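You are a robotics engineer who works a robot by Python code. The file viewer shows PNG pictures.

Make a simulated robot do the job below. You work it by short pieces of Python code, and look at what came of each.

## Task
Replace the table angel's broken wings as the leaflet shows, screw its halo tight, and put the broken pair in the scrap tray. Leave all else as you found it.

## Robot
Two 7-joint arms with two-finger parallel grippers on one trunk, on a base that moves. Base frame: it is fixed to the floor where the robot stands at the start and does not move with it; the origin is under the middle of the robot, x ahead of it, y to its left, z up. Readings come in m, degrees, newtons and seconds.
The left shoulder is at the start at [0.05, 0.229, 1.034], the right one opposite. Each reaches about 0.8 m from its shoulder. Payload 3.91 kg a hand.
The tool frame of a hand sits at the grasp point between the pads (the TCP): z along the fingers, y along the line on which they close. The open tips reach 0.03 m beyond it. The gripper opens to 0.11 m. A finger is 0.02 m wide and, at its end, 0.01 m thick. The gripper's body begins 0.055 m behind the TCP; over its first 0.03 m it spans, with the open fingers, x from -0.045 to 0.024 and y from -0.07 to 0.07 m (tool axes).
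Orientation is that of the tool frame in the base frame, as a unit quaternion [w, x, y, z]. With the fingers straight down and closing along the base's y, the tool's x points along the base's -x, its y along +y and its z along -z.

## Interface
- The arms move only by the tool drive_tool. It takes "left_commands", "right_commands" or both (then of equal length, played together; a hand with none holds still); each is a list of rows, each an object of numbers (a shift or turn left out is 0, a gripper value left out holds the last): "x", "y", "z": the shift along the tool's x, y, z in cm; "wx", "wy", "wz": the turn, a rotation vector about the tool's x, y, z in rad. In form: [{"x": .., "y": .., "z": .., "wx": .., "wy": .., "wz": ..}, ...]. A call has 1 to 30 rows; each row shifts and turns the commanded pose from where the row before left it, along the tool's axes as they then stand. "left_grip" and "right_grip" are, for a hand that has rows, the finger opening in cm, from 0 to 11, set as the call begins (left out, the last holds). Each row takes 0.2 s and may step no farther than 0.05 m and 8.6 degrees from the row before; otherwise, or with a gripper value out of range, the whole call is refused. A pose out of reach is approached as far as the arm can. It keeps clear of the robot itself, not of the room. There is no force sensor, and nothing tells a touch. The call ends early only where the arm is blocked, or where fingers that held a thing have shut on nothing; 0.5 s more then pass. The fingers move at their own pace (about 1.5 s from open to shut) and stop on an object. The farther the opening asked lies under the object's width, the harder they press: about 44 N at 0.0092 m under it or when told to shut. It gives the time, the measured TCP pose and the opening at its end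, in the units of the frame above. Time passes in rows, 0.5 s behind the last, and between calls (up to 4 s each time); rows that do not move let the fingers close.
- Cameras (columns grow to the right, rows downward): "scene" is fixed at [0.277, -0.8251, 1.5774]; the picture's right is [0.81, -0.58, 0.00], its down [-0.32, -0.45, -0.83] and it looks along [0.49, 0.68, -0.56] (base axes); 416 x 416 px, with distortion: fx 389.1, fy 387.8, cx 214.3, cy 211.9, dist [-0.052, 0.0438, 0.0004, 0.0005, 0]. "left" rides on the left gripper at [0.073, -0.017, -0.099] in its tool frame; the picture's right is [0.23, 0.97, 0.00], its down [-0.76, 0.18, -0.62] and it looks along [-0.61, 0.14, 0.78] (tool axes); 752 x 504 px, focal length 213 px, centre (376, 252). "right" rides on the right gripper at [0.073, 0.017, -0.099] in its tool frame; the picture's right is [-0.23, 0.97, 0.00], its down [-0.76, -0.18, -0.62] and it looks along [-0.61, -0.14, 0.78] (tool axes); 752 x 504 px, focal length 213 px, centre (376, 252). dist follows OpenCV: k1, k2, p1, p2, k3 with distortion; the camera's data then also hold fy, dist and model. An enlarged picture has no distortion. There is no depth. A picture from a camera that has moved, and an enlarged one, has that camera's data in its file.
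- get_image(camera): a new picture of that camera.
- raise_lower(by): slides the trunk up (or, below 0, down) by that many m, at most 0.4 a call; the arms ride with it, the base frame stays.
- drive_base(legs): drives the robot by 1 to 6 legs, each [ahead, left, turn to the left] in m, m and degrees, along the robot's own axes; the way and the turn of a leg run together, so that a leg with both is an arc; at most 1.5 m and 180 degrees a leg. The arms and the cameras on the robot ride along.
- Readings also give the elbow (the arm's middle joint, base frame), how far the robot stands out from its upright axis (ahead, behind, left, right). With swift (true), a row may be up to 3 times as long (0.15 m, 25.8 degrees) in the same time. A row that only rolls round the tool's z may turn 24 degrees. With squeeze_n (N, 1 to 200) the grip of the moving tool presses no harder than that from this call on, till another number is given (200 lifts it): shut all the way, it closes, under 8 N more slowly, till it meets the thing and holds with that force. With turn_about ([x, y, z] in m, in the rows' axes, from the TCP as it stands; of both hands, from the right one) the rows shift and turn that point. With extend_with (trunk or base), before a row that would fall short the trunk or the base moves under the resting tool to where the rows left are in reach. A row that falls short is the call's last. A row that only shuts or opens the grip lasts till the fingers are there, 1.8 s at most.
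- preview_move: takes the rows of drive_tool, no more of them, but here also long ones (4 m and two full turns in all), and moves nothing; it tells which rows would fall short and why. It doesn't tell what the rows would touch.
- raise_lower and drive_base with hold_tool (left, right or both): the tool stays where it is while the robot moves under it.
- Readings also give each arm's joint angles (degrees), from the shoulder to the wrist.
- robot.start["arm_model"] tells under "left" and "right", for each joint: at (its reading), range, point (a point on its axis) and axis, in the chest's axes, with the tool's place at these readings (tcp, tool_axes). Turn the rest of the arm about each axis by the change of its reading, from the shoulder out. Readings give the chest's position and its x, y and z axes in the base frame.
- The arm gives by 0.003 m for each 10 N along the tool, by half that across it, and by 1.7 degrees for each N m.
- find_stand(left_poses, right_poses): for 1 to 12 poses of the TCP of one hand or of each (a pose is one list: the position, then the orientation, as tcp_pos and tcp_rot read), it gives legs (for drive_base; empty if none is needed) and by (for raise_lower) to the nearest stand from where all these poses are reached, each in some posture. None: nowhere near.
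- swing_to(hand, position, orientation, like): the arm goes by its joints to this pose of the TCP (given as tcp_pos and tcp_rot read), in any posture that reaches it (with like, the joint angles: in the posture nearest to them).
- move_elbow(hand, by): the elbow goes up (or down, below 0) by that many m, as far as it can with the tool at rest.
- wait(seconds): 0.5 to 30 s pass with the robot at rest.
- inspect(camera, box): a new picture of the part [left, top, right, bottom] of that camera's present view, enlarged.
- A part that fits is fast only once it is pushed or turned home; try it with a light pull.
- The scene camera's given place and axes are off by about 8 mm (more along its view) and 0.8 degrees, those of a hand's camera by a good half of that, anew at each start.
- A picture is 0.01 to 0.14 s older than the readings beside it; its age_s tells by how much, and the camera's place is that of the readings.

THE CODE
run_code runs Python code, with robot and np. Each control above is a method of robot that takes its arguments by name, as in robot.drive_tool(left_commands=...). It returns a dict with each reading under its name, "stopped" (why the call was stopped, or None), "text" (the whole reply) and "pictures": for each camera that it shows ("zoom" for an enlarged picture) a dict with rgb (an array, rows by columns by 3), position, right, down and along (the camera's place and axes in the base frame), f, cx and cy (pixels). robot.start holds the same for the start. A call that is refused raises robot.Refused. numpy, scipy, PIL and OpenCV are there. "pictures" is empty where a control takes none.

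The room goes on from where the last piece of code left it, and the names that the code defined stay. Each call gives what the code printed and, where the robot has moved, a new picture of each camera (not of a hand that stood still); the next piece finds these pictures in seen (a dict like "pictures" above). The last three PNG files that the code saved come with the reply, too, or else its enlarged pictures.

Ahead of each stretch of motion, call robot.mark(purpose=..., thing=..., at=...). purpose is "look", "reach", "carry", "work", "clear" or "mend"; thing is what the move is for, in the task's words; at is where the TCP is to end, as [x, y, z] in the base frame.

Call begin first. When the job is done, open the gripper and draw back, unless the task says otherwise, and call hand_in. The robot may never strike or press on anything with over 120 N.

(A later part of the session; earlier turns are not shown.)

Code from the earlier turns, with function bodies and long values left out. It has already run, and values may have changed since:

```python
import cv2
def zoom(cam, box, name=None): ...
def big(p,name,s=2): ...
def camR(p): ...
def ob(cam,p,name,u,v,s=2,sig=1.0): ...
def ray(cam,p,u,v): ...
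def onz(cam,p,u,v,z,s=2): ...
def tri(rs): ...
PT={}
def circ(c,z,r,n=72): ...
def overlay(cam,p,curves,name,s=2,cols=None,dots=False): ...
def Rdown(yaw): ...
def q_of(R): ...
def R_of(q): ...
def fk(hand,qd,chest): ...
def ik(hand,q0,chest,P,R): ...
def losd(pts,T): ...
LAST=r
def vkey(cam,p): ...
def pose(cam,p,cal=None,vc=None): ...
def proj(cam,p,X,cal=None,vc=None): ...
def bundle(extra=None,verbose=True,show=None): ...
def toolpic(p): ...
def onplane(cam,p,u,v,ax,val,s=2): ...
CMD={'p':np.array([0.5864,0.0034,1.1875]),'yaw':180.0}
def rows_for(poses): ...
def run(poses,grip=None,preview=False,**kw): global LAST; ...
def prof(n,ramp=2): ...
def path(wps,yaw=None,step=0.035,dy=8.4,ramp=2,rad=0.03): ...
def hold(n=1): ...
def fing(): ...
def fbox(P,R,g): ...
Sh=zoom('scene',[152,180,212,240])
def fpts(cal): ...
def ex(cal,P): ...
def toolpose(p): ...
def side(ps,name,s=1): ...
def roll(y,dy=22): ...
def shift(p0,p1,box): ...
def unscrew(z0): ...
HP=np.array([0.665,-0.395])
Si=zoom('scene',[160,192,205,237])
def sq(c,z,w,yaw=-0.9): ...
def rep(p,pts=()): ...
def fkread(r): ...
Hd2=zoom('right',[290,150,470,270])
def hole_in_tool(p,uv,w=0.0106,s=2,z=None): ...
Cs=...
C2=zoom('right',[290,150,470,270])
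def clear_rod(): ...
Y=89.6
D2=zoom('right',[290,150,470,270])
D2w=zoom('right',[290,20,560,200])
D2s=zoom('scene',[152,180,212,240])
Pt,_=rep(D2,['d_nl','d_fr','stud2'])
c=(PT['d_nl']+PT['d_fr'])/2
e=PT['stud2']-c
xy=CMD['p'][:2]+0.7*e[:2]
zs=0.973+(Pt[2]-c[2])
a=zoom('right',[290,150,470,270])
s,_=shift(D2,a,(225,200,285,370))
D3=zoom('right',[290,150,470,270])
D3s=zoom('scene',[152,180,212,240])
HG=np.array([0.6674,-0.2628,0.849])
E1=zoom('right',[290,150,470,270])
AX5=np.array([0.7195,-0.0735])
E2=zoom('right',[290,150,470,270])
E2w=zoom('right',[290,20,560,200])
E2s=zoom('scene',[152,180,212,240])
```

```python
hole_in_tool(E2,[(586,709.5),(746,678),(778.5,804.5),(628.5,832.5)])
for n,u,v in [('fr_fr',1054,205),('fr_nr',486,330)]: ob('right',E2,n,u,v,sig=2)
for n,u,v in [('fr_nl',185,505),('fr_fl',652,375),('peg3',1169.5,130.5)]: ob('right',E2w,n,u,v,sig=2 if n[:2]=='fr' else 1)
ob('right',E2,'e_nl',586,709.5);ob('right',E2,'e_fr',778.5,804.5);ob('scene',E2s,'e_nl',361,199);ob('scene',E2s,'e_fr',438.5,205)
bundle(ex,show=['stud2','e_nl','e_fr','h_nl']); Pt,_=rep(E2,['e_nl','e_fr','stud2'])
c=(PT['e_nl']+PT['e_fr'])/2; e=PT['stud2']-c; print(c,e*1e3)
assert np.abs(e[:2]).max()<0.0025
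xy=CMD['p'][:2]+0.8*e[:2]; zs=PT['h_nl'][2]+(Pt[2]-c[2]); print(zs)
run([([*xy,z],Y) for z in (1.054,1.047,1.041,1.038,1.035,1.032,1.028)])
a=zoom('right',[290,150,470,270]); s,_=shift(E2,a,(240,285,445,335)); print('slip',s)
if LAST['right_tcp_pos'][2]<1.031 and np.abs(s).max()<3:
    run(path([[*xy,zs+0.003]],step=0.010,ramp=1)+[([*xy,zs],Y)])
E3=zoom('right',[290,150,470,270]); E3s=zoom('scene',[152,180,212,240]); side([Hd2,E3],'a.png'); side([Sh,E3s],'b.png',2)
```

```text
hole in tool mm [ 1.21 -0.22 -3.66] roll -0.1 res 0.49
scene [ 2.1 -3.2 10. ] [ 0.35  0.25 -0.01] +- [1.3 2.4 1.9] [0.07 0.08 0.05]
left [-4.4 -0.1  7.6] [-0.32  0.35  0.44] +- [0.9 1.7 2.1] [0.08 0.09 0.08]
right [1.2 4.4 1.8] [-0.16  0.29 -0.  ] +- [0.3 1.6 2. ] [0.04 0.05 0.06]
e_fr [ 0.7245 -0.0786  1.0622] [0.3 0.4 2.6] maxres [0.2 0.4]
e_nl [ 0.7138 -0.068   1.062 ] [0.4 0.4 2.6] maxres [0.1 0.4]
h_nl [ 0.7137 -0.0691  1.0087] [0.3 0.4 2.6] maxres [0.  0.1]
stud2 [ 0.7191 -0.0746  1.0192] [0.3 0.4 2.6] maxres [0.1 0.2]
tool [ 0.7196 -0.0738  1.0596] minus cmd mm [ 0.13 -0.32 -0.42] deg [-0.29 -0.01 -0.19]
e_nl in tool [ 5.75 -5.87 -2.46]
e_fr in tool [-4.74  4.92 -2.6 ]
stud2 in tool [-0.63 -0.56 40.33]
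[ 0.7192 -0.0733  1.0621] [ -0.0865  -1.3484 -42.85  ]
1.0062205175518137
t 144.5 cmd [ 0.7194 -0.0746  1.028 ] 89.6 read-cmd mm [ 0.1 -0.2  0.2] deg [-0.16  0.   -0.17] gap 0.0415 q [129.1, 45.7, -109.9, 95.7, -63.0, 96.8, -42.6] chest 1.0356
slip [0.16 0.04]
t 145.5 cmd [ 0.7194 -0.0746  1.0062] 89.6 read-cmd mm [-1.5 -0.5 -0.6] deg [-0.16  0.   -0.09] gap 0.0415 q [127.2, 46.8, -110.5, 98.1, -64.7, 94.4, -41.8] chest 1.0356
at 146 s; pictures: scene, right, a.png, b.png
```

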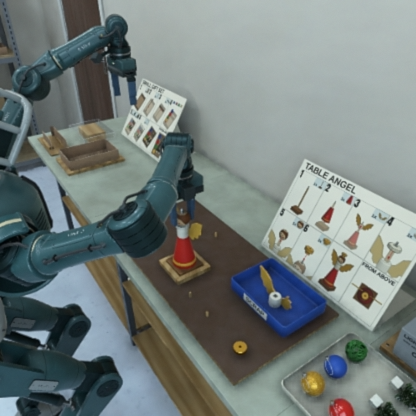

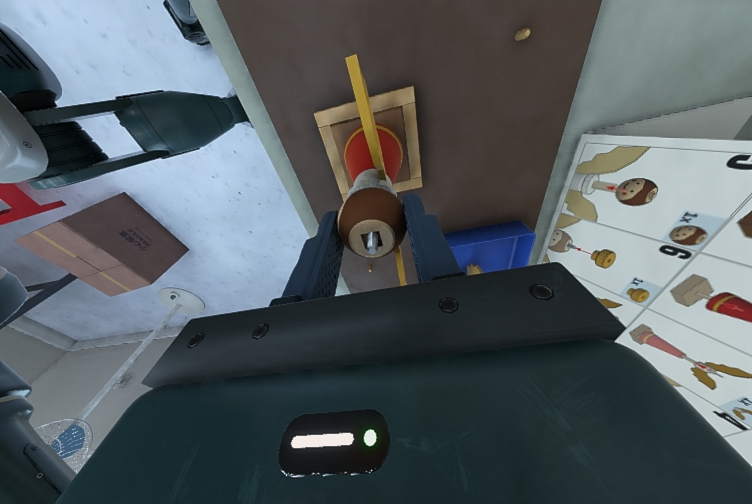

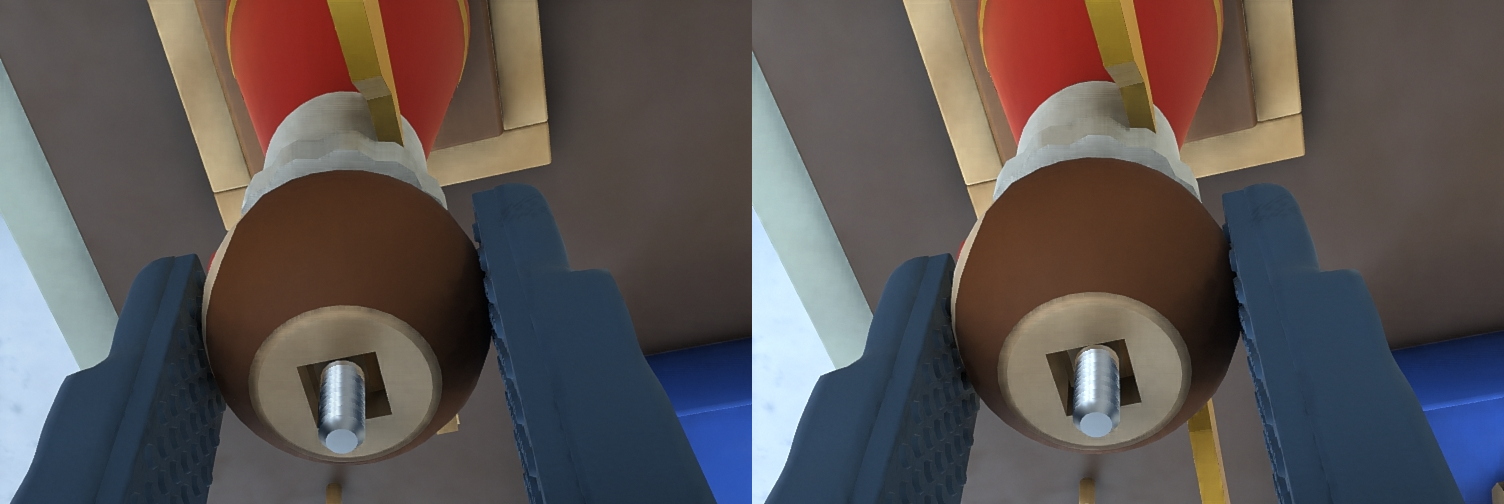

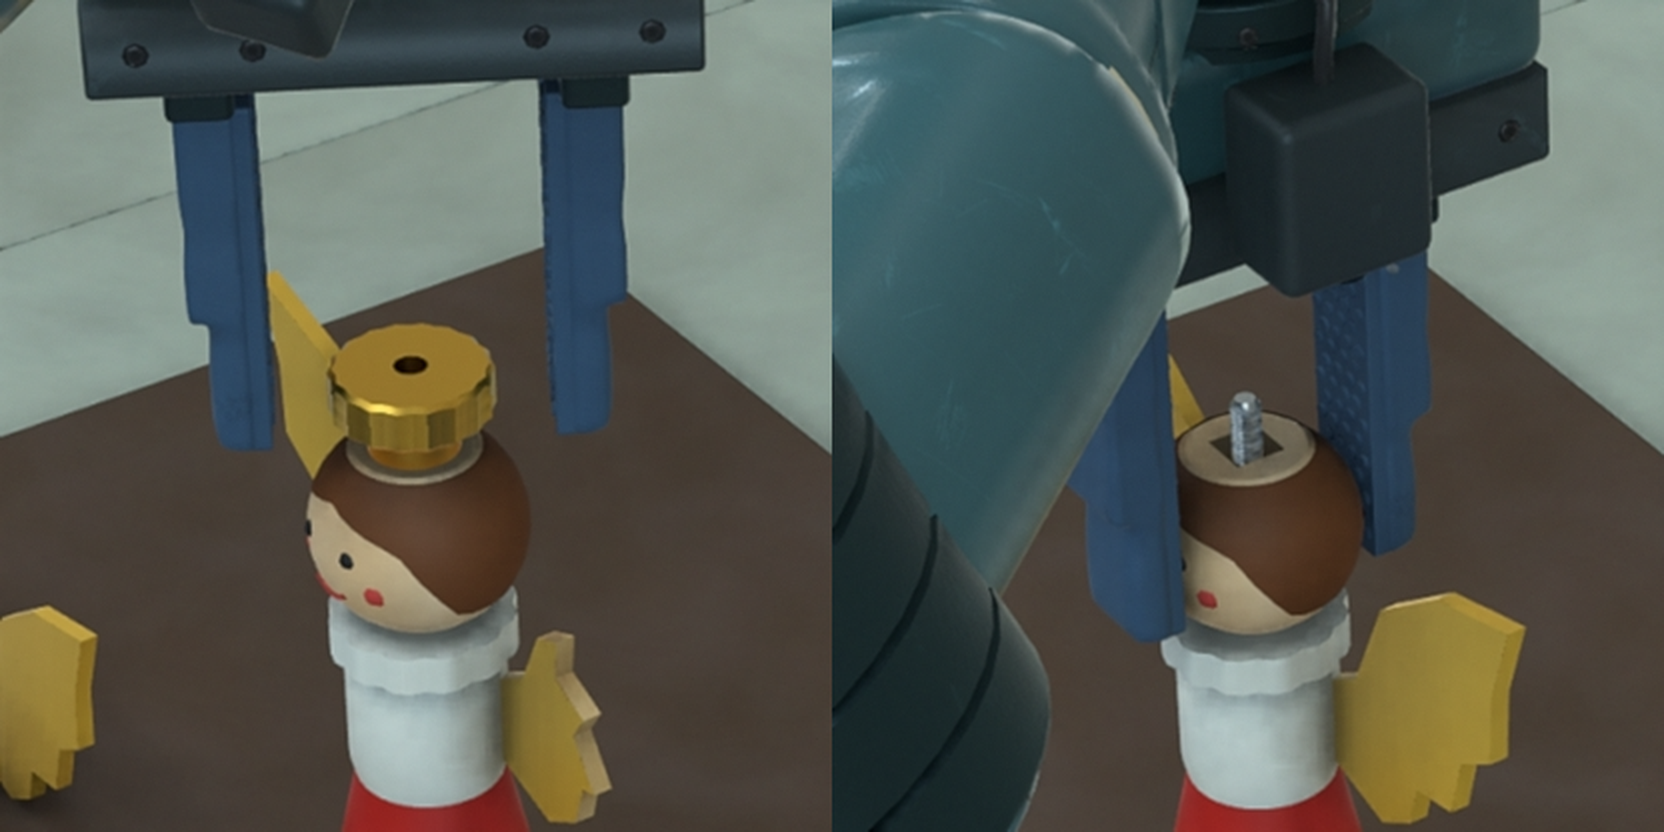

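```python
robot.mark(purpose='clear',thing='head',at=[*xy,1.07])
run(hold(1),grip=5.6)
HL=np.array([*HP,0.8445])
robot.mark(purpose='reach',thing='halo',at=HL.tolist())
ps=[([*xy,1.015],Y),([*xy,1.033],Y),([*xy,1.058],Y)]
keep=CMD['p'].copy(); CMD['p']=np.array(ps[-1][0])
p2=path([[*xy,1.09],[0.685,-0.23,1.075],[*HP,0.95],[*HP,0.862]],yaw=130,rad=0.05,ramp=0); CMD['p']=keep
run(ps+p2+[([*HP,0.850],130),(HL,130)])
J1=zoom('right',[290,130,470,250]); big(J1,'a.png'); Sk=zoom('scene',[160,192,205,237]); side([Si,Sk],'b.png',2); print('stud moved',shift(Si,Sk,(185,142,217,172)),'head',shift(Si,Sk,(145,250,190,300)))
```

```text
t 146.3 cmd [ 0.7194 -0.0746  1.0062] 89.6 read-cmd mm [-1.5 -0.5 -0.8] deg [-0.16  0.   -0.17] gap 0.0563 q [127.2, 46.8, -110.5, 98.1, -64.7, 94.4, -41.7] chest 1.0356
t 150.5 cmd [ 0.665  -0.395   0.8445] 130 read-cmd mm [-1.3 -1.  -1.5] deg [-0.01  0.26 -0.05] gap 0.0563 q [113.9, 85.0, -116.2, 86.0, -87.9, 88.0, -129.5] chest 1.0359
stud moved (array([0.46, 0.42], dtype=float32), 0.995) head (array([0.01, 1.03], dtype=float32), 0.996)
at 150 s; pictures: scene, right, a.png, b.png
```

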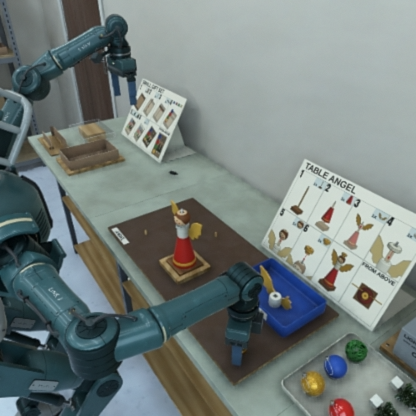

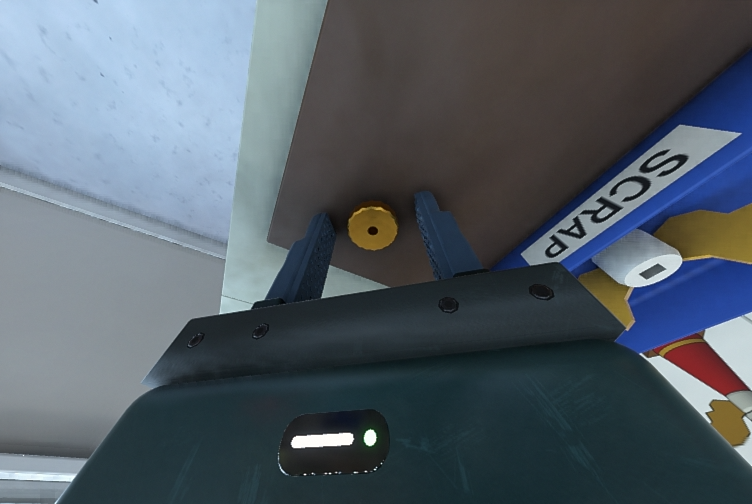

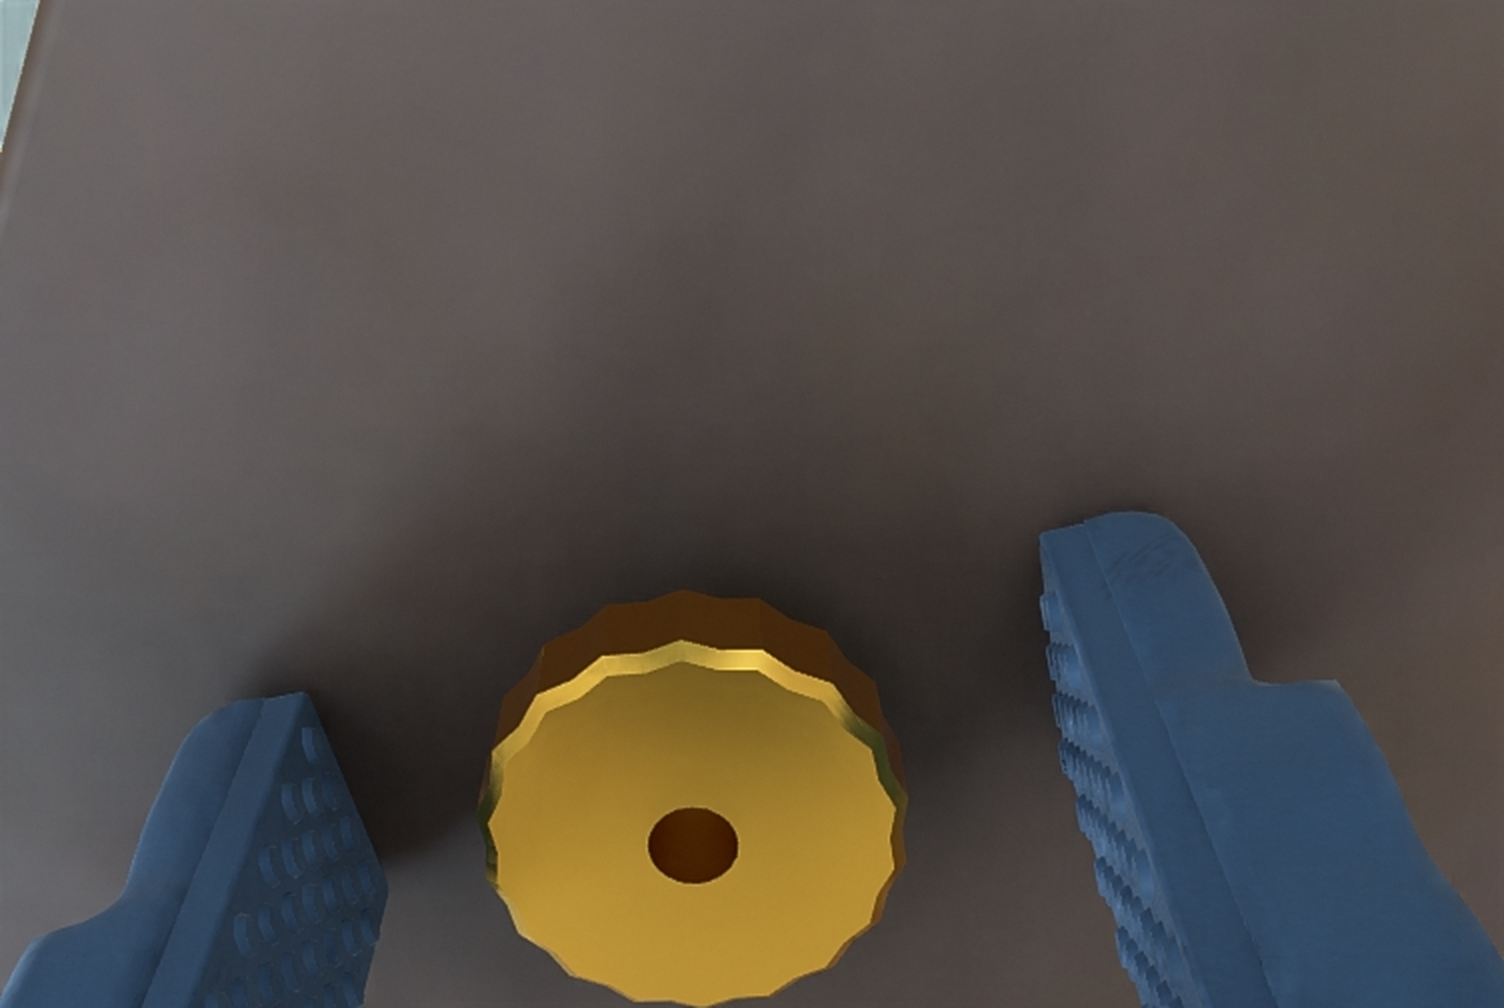

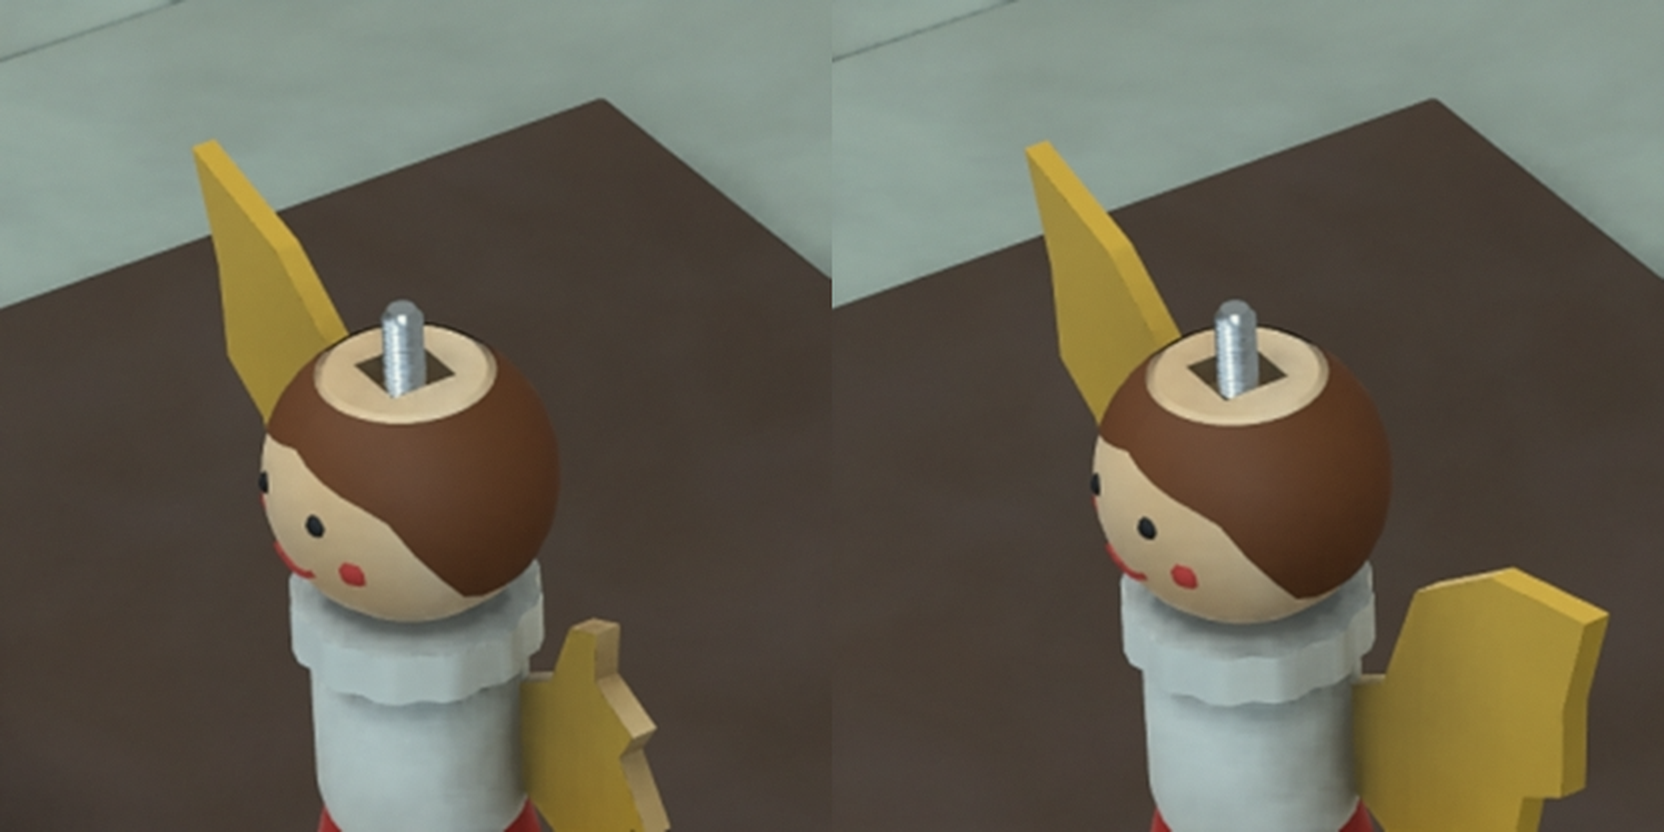

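```python
run([([*HP,0.8462],130)]*6,grip=0,squeeze_n=25)
AX6=np.array([0.7192,-0.0742])
if 0.029<LAST['right_finger_gap']<0.033:
    robot.mark(purpose='carry',thing='halo',at=[*AX6,1.04])
    ps=path([[*HP,0.95],[0.685,-0.23,1.075],[*AX6,1.085],[*AX6,1.054]],yaw=210,rad=0.05,ramp=3)
    if 'every row' in run(ps,preview=True)['text']: run(ps)
J2=zoom('right',[290,130,470,250]); big(J2,'a.png'); J2w=zoom('right',[195,20,465,200]); big(J2w,'b.png'); J2s=zoom('scene',[160,185,205,230]); big(J2s,'c.png')
```

```text
t 152.0 cmd [ 0.665  -0.395   0.8462] 130 read-cmd mm [0.4 0.5 0. ] deg [-0.01  0.26 -0.05] gap 0.0309 q [114.0, 84.9, -115.9, 85.9, -87.8, 88.4, -129.5] chest 1.0359
every row is in reach
t 155.9 cmd [ 0.7192 -0.0742  1.054 ] 210.0 read-cmd mm [-2.7 -2.2 -0.7] deg [ 0.12 -0.44 -0.09] gap 0.0309 q [122.8, 46.3, -97.0, 93.4, -66.3, 105.1, -161.1] chest 1.0358
at 156 s; pictures: scene, right, a.png, b.png, c.png
```

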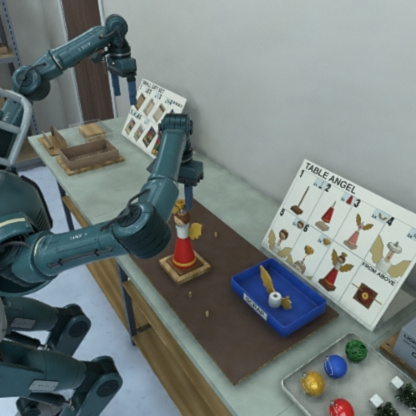

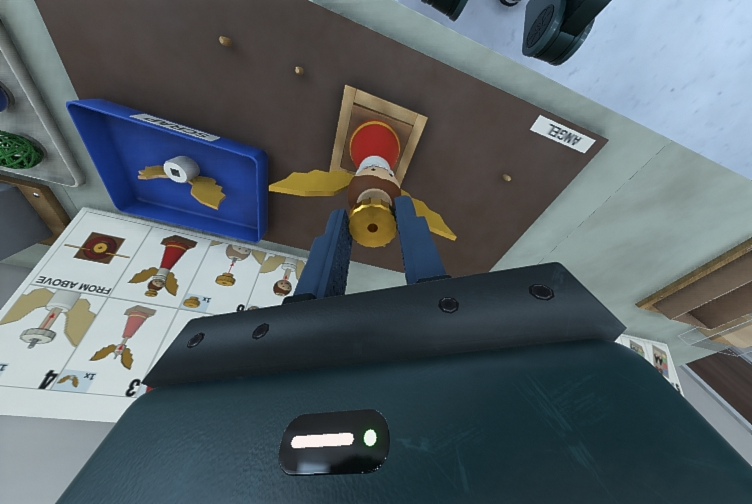

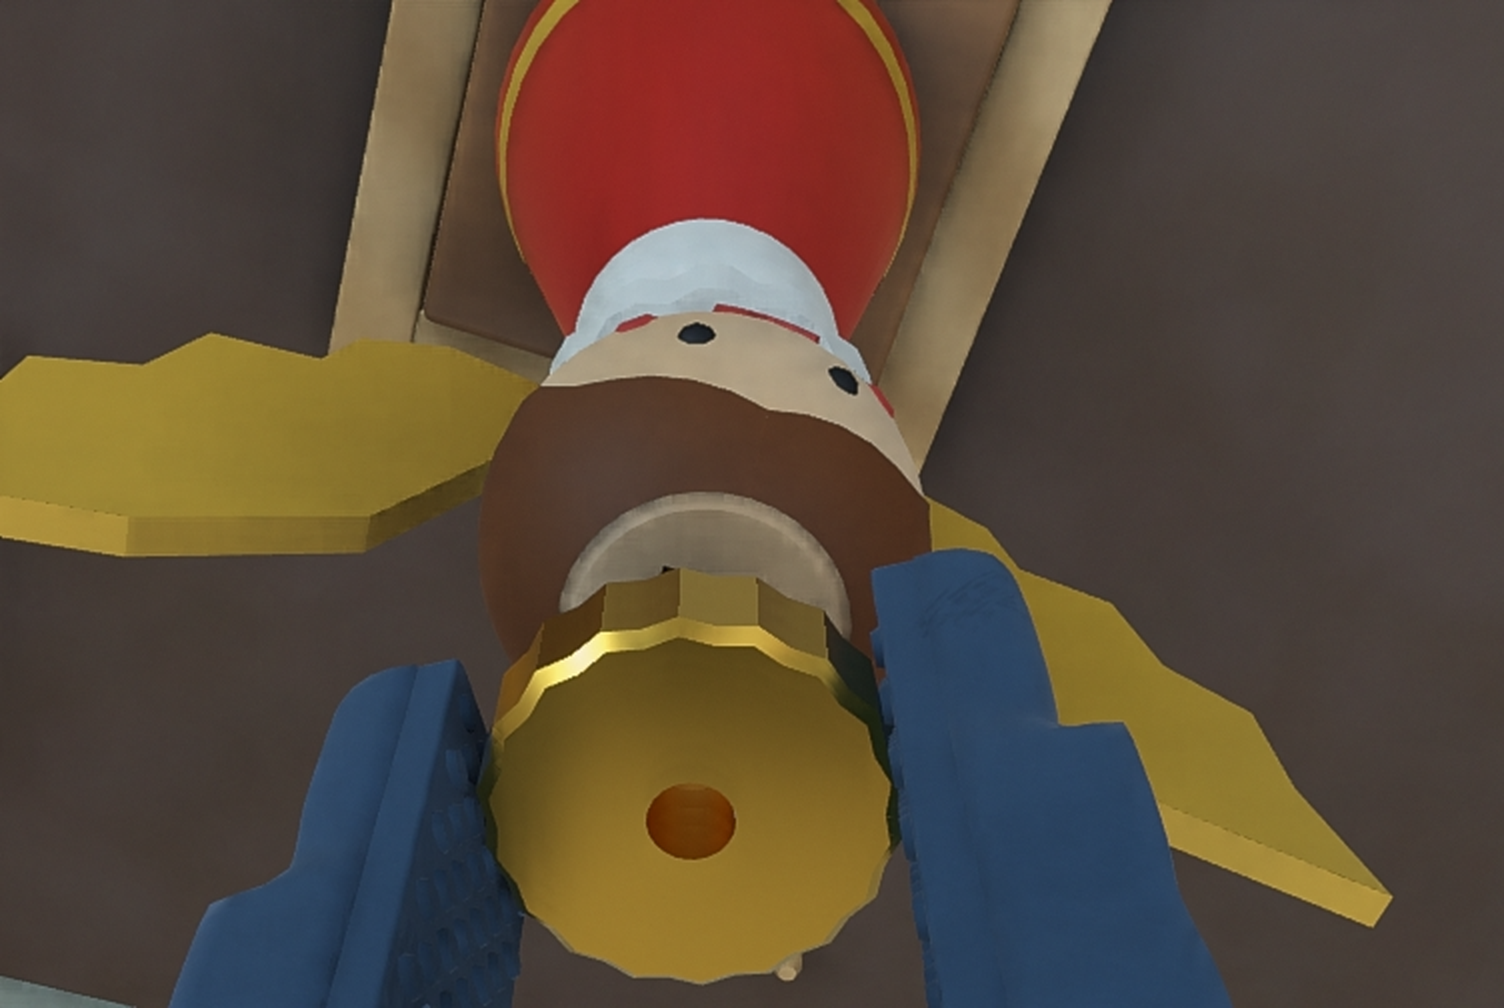

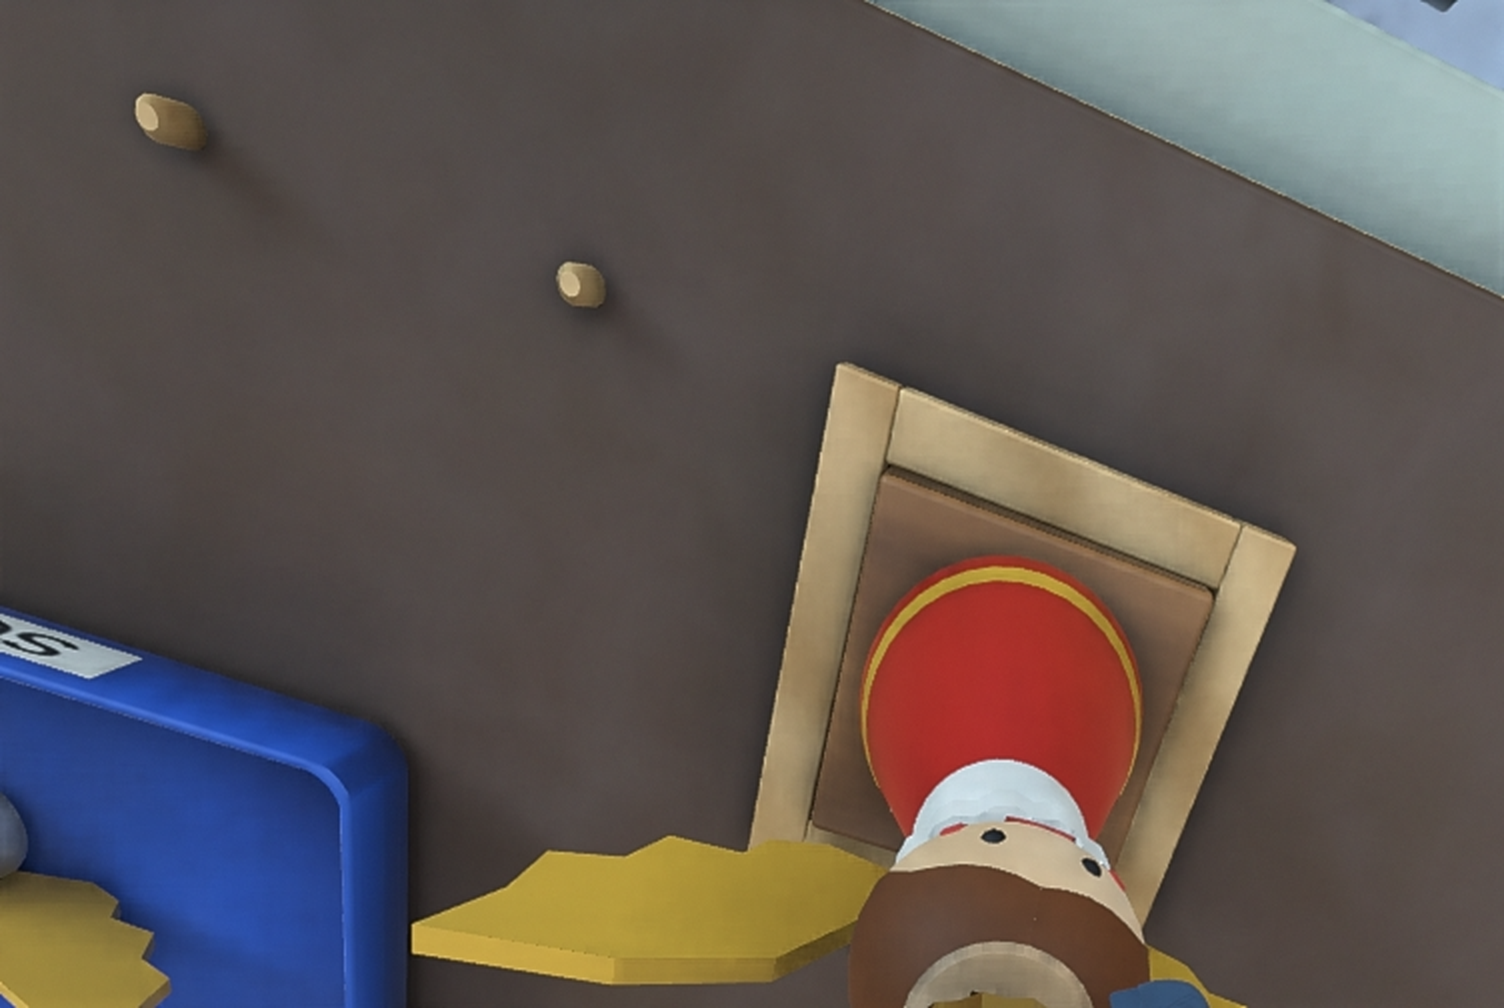

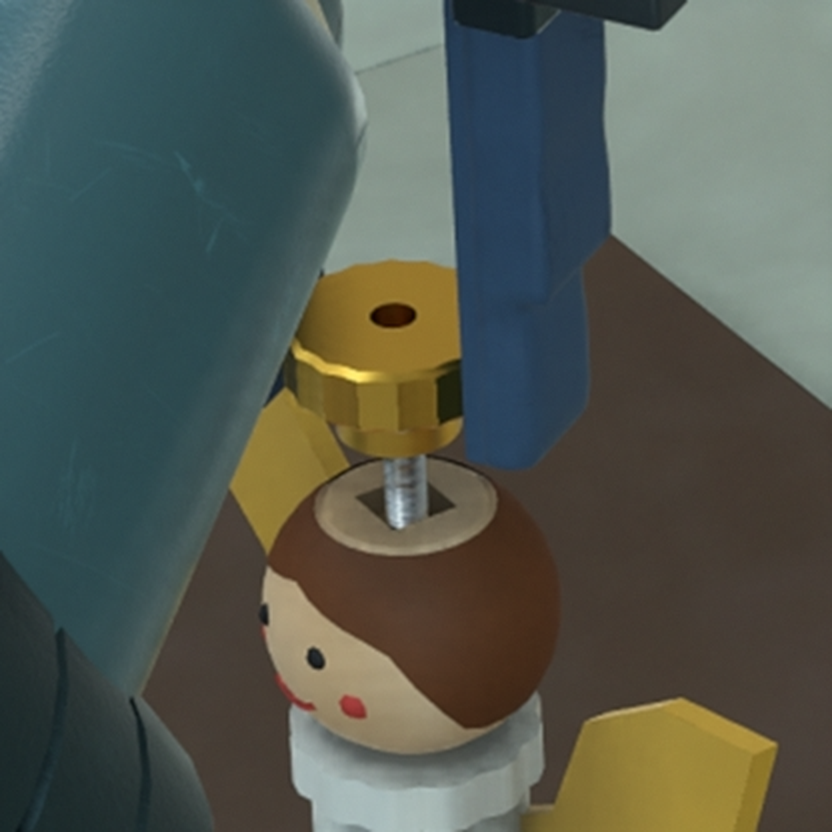

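```python
for n,u,v in [('peg2',147.5,116),('peg1',570,284),('fr_nr',838,367),('fr_nl',1296,549)]: ob('right',J2w,n,u,v,sig=2 if n[:2]=='fr' else 1)
for n,u,v in [('peg3',785.5,973),('halo2',691,821.5),('eye2',696,333.5)]: ob('right',J2,n,u,v)
ob('scene',J2s,'halo2',393,315); ob('scene',J2s,'eye2',316,658.5)
bundle(ex,show=['stud2','halo2','halo','eye2','eyeR']); Pt,Rt=rep(J2,['halo2','stud2'])
bot=PT['halo2']+Rt[:,2]*0.018; e=PT['stud2']-bot; print(e*1e3); print(fkread(LAST)-CMD['p'])
```

```text
scene [ 1.8 -3.4  9.7] [ 0.33  0.26 -0.01] +- [1.3 2.4 1.9] [0.06 0.08 0.05]
left [-4.6 -0.2  7.7] [-0.31  0.35  0.45] +- [0.9 1.7 2.1] [0.08 0.09 0.08]
right [1.2 4.4 2. ] [-0.16  0.3   0.  ] +- [0.2 1.6 2. ] [0.04 0.05 0.06]
eye2 [ 0.6985 -0.082   0.9933] [0.3 0.4 2.6] maxres [0.2 0.5]
eyeR [ 0.6989 -0.0812  0.9933] [0.3 0.3 2.6] maxres [0.1 0.2 0.3 0.1]
halo [ 0.7191 -0.0746  1.0267] [0.3 0.3 2.6] maxres [0.2 0.1 0.1 0.1 0.2]
halo2 [ 0.7177 -0.0763  1.0413] [0.4 0.4 2.6] maxres [0.2 0.3]
stud2 [ 0.7191 -0.0747  1.0192] [0.3 0.4 2.6] maxres [0.  0.1]
tool [ 0.7168 -0.0763  1.0535] minus cmd mm [-2.37 -2.12 -0.47] deg [ 0.1  -0.32  0.03]
halo2 in tool [-0.65 -0.38 12.2 ]
stud2 in tool [-2.55  0.32 34.38]
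[ 1.3164  1.5605 -4.1649]
[-0.0021 -0.002   0.0005]
at 156 s; pictures: none, as the robot has not moved
```

```python
xy=AX6+[0.0013,0.0015]
run([([*xy,1.0525],210),([*xy,1.0512],210)])
J3=zoom('right',[290,130,470,250]); J3s=zoom('scene',[160,185,205,230]); J3w=zoom('right',[195,20,465,200])
def track(p0,p1,u,v,h=16,s=2):
    l,t=int(u/s)-h,int(v/s)-h
    a=cv2.cvtColor(p0['rgb'],cv2.COLOR_RGB2GRAY).astype(np.float32)[t:t+2*h,l:l+2*h]; c=cv2.cvtColor(p1['rgb'],cv2.COLOR_RGB2GRAY).astype(np.float32)
    L,T=max(l-45,0),max(t-45,0); m=cv2.matchTemplate(c[T:t+2*h+45,L:l+2*h+45],a,cv2.TM_CCOEFF_NORMED); _,_,_,(x,y)=cv2.minMaxLoc(m)
    sc,W=cv2.findTransformECC(a,c,np.array([[1,0,x+L],[0,1,y+T]],np.float32),cv2.MOTION_TRANSLATION)
    return float(u+s*(W[0,2]-l)),float(v+s*(W[1,2]-t))
for n,u,v in [('peg2',147.5,116),('peg1',570,284),('fr_nr',838,367),('fr_nl',1296,549)]: ob('right',J3w,n,*track(J2w,J3w,u,v),sig=2 if n[:2]=='fr' else 1)
ob('right',J3,'eye2',*track(J2,J3,696,333.5)); ob('right',J3,'halo3',691,821.5); ob('scene',J3s,'halo3',*track(J2s,J3s,393,315))
bundle(ex,verbose=False); Pt,Rt=rep(J3,['halo3','stud2'])
bot=PT['halo3']+Rt[:,2]*0.018; e=PT['stud2']-bot; print(e*1e3); side([J2s,J3s],'a.png',1.5)
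```

```text
t 156.6 cmd [ 0.7205 -0.0727  1.0512] 210 read-cmd mm [-0.6 -0.8  0.2] deg [ 0.12 -0.44 -0.09] gap 0.0309 q [122.5, 45.9, -97.0, 93.0, -66.5, 104.7, -161.1] chest 1.0358
tool [ 0.7195 -0.0743  1.0509] minus cmd mm [-0.95 -1.56 -0.28] deg [ 0.12 -0.3  -0.06]
halo3 in tool [-0.25 -0.27 11.63]
stud2 in tool [ 0.73 -0.07 31.78]
[-0.9391 -0.3149 -2.1524]
at 157 s; pictures: scene, a.png
```

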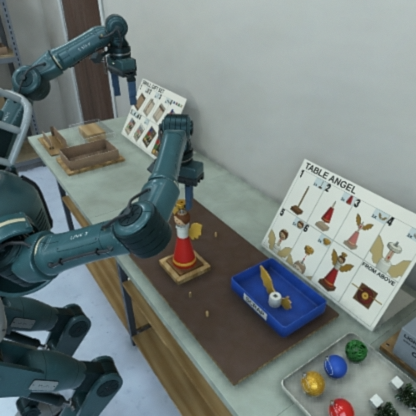

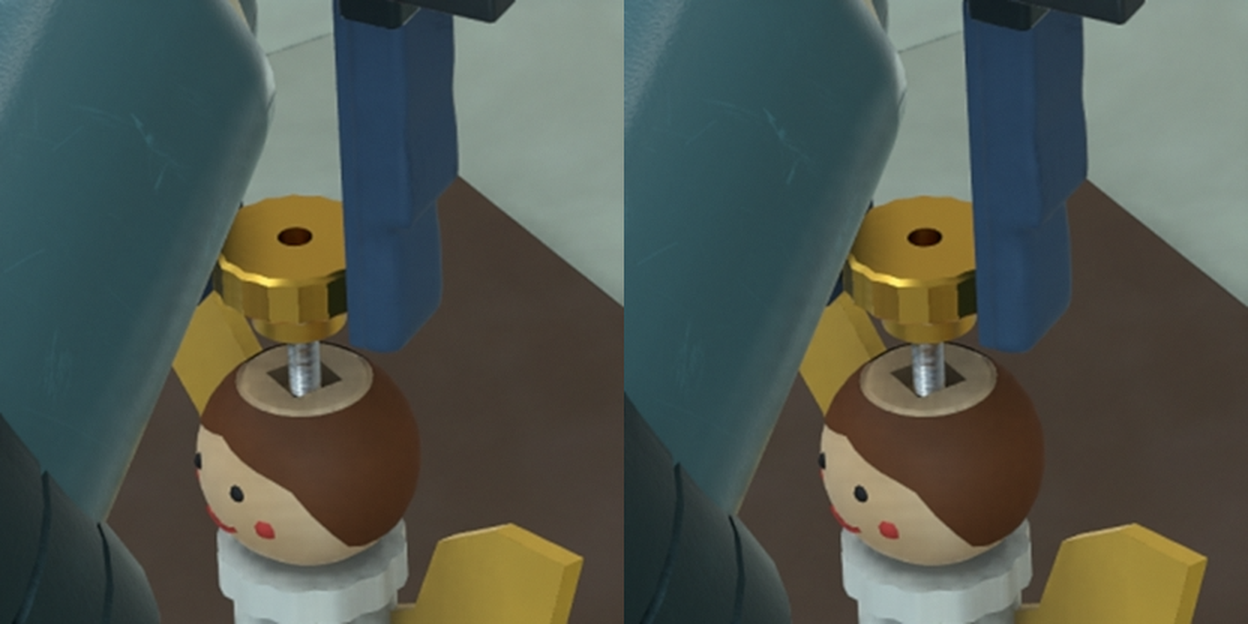

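```python
xy=xy+[-0.0006,-0.0003]
run([([*xy,z],210) for z in (1.050,1.048,1.0455,1.043,1.0412)])
J4=zoom('right',[290,130,470,250]); J4s=zoom('scene',[160,185,205,230])
print('slip',np.array(track(J2,J4,691,821.5,h=35))-[691,821.5])
def halo_z(p,uv):
    o,d=ray('scene',p,uv[0]/2,uv[1]/2); X=tri([(o,d),(PT['halo'],np.array([0,0,1.]))]); return round((X[2]-PT['halo'][2])*1e3,2)
print('halo above tight, mm',halo_z(J4s,track(J2s,J4s,393,315)))
side([J3,J4],'a.png'); side([J3s,J4s],'b.png',1.5)
```

```text
t 157.8 cmd [ 0.7199 -0.073   1.0412] 210 read-cmd mm [-1.5 -0.8  1.3] deg [ 0.01 -0.47 -0.09] gap 0.0309 q [121.7, 46.5, -97.2, 94.4, -67.1, 103.9, -160.6] chest 1.0359
slip [ 0.3601 -0.1586]
halo above tight, mm 4.18
at 158 s; pictures: scene, right, a.png, b.png
```

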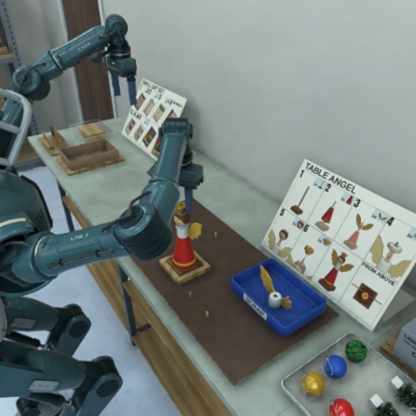

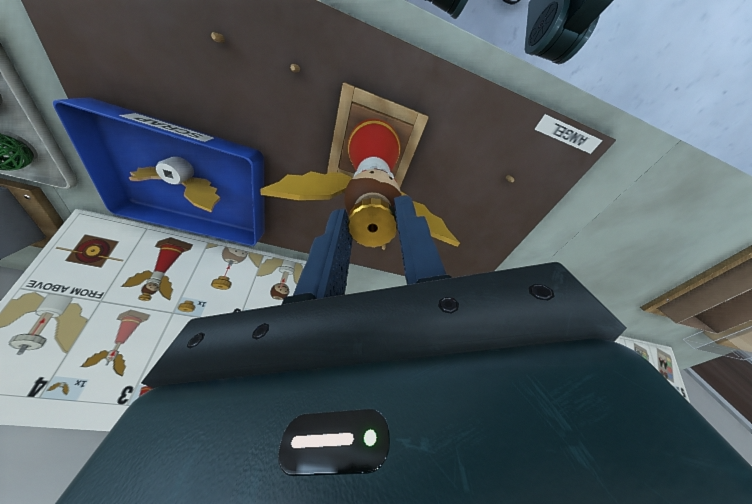

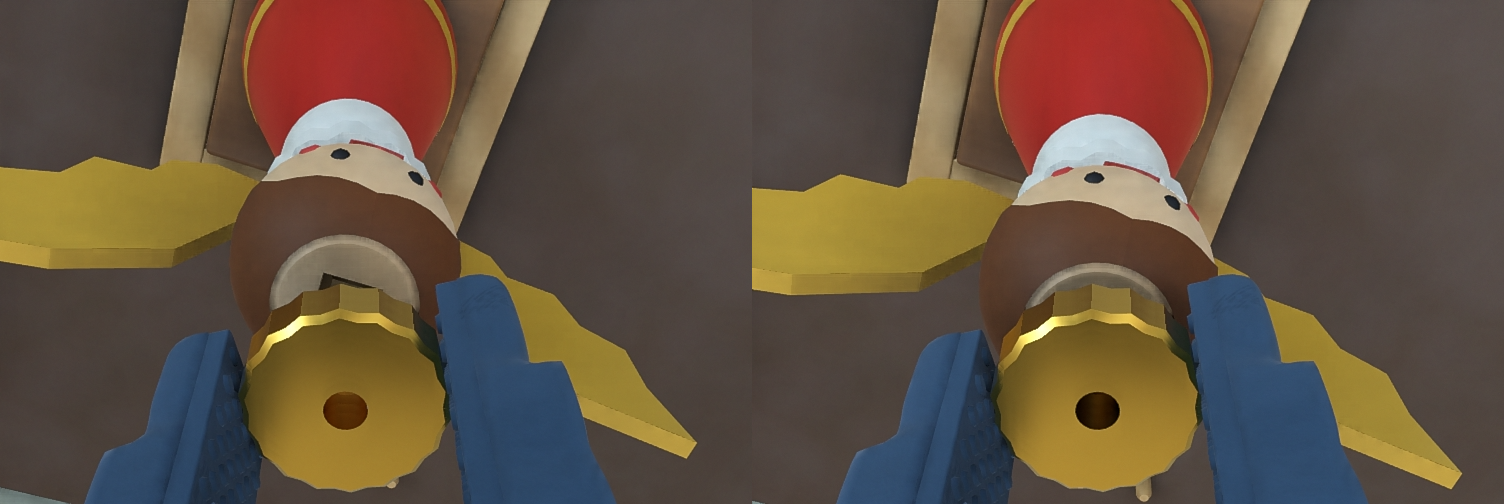

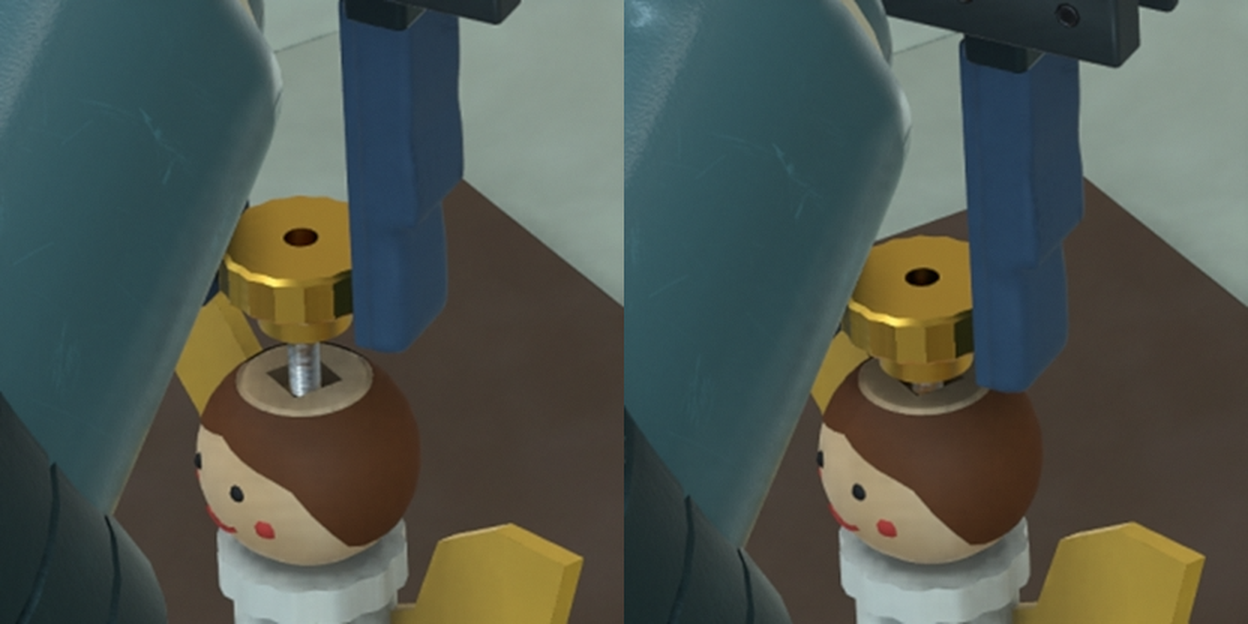

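```python
AXs=np.array([0.7195,-0.0737])
def screw_rows(y1,dz,dy=22):
    ps=roll(y1,dy); k=len(ps)//2; z=CMD['p'][2]-dz
    return ps[:k]+[([*AXs,z],ps[k-1][1]-8)]+[([*AXs,z],y) for p,y in ps[k:]]
def halo_state(tag=''):
    a=zoom('right',[290,130,470,250]); b=zoom('scene',[152,180,212,240])
    h=np.array(track(Sh,b,410,365,h=14))-[410,365]; e=np.array(track(Sh,b,360,580,h=20))-[360,580]
    print(tag,'halo px',(h/2).round(2),'face px',(e/2).round(2),'gap mm',round(-(h[1]-e[1])/2/2.17,2),'abs mm',round(-h[1]/2/2.17,2)); return a,b
robot.mark(purpose='work',thing='halo',at=[*AXs,1.0403])
run(screw_rows(-120,0.0009,dy=18))
V1=halo_state(); side([J4,V1[0]],'a.png'); side([Sh,V1[1]],'b.png',1.5)
```

```text
t 162.4 cmd [ 0.7195 -0.0737  1.0403] -120.0 read-cmd mm [-0.4 -0.2  0.2] deg [ 0.06 -0.1  -0.25] gap 0.0309 q [144.0, 39.2, -130.1, 94.2, -51.1, 87.9, 159.9] chest 1.0352
 halo px [-0.07 -7.19] face px [-0.25 -0.12] gap mm 3.26 abs mm 3.31
at 162 s; pictures: scene, right, a.png, b.png
```

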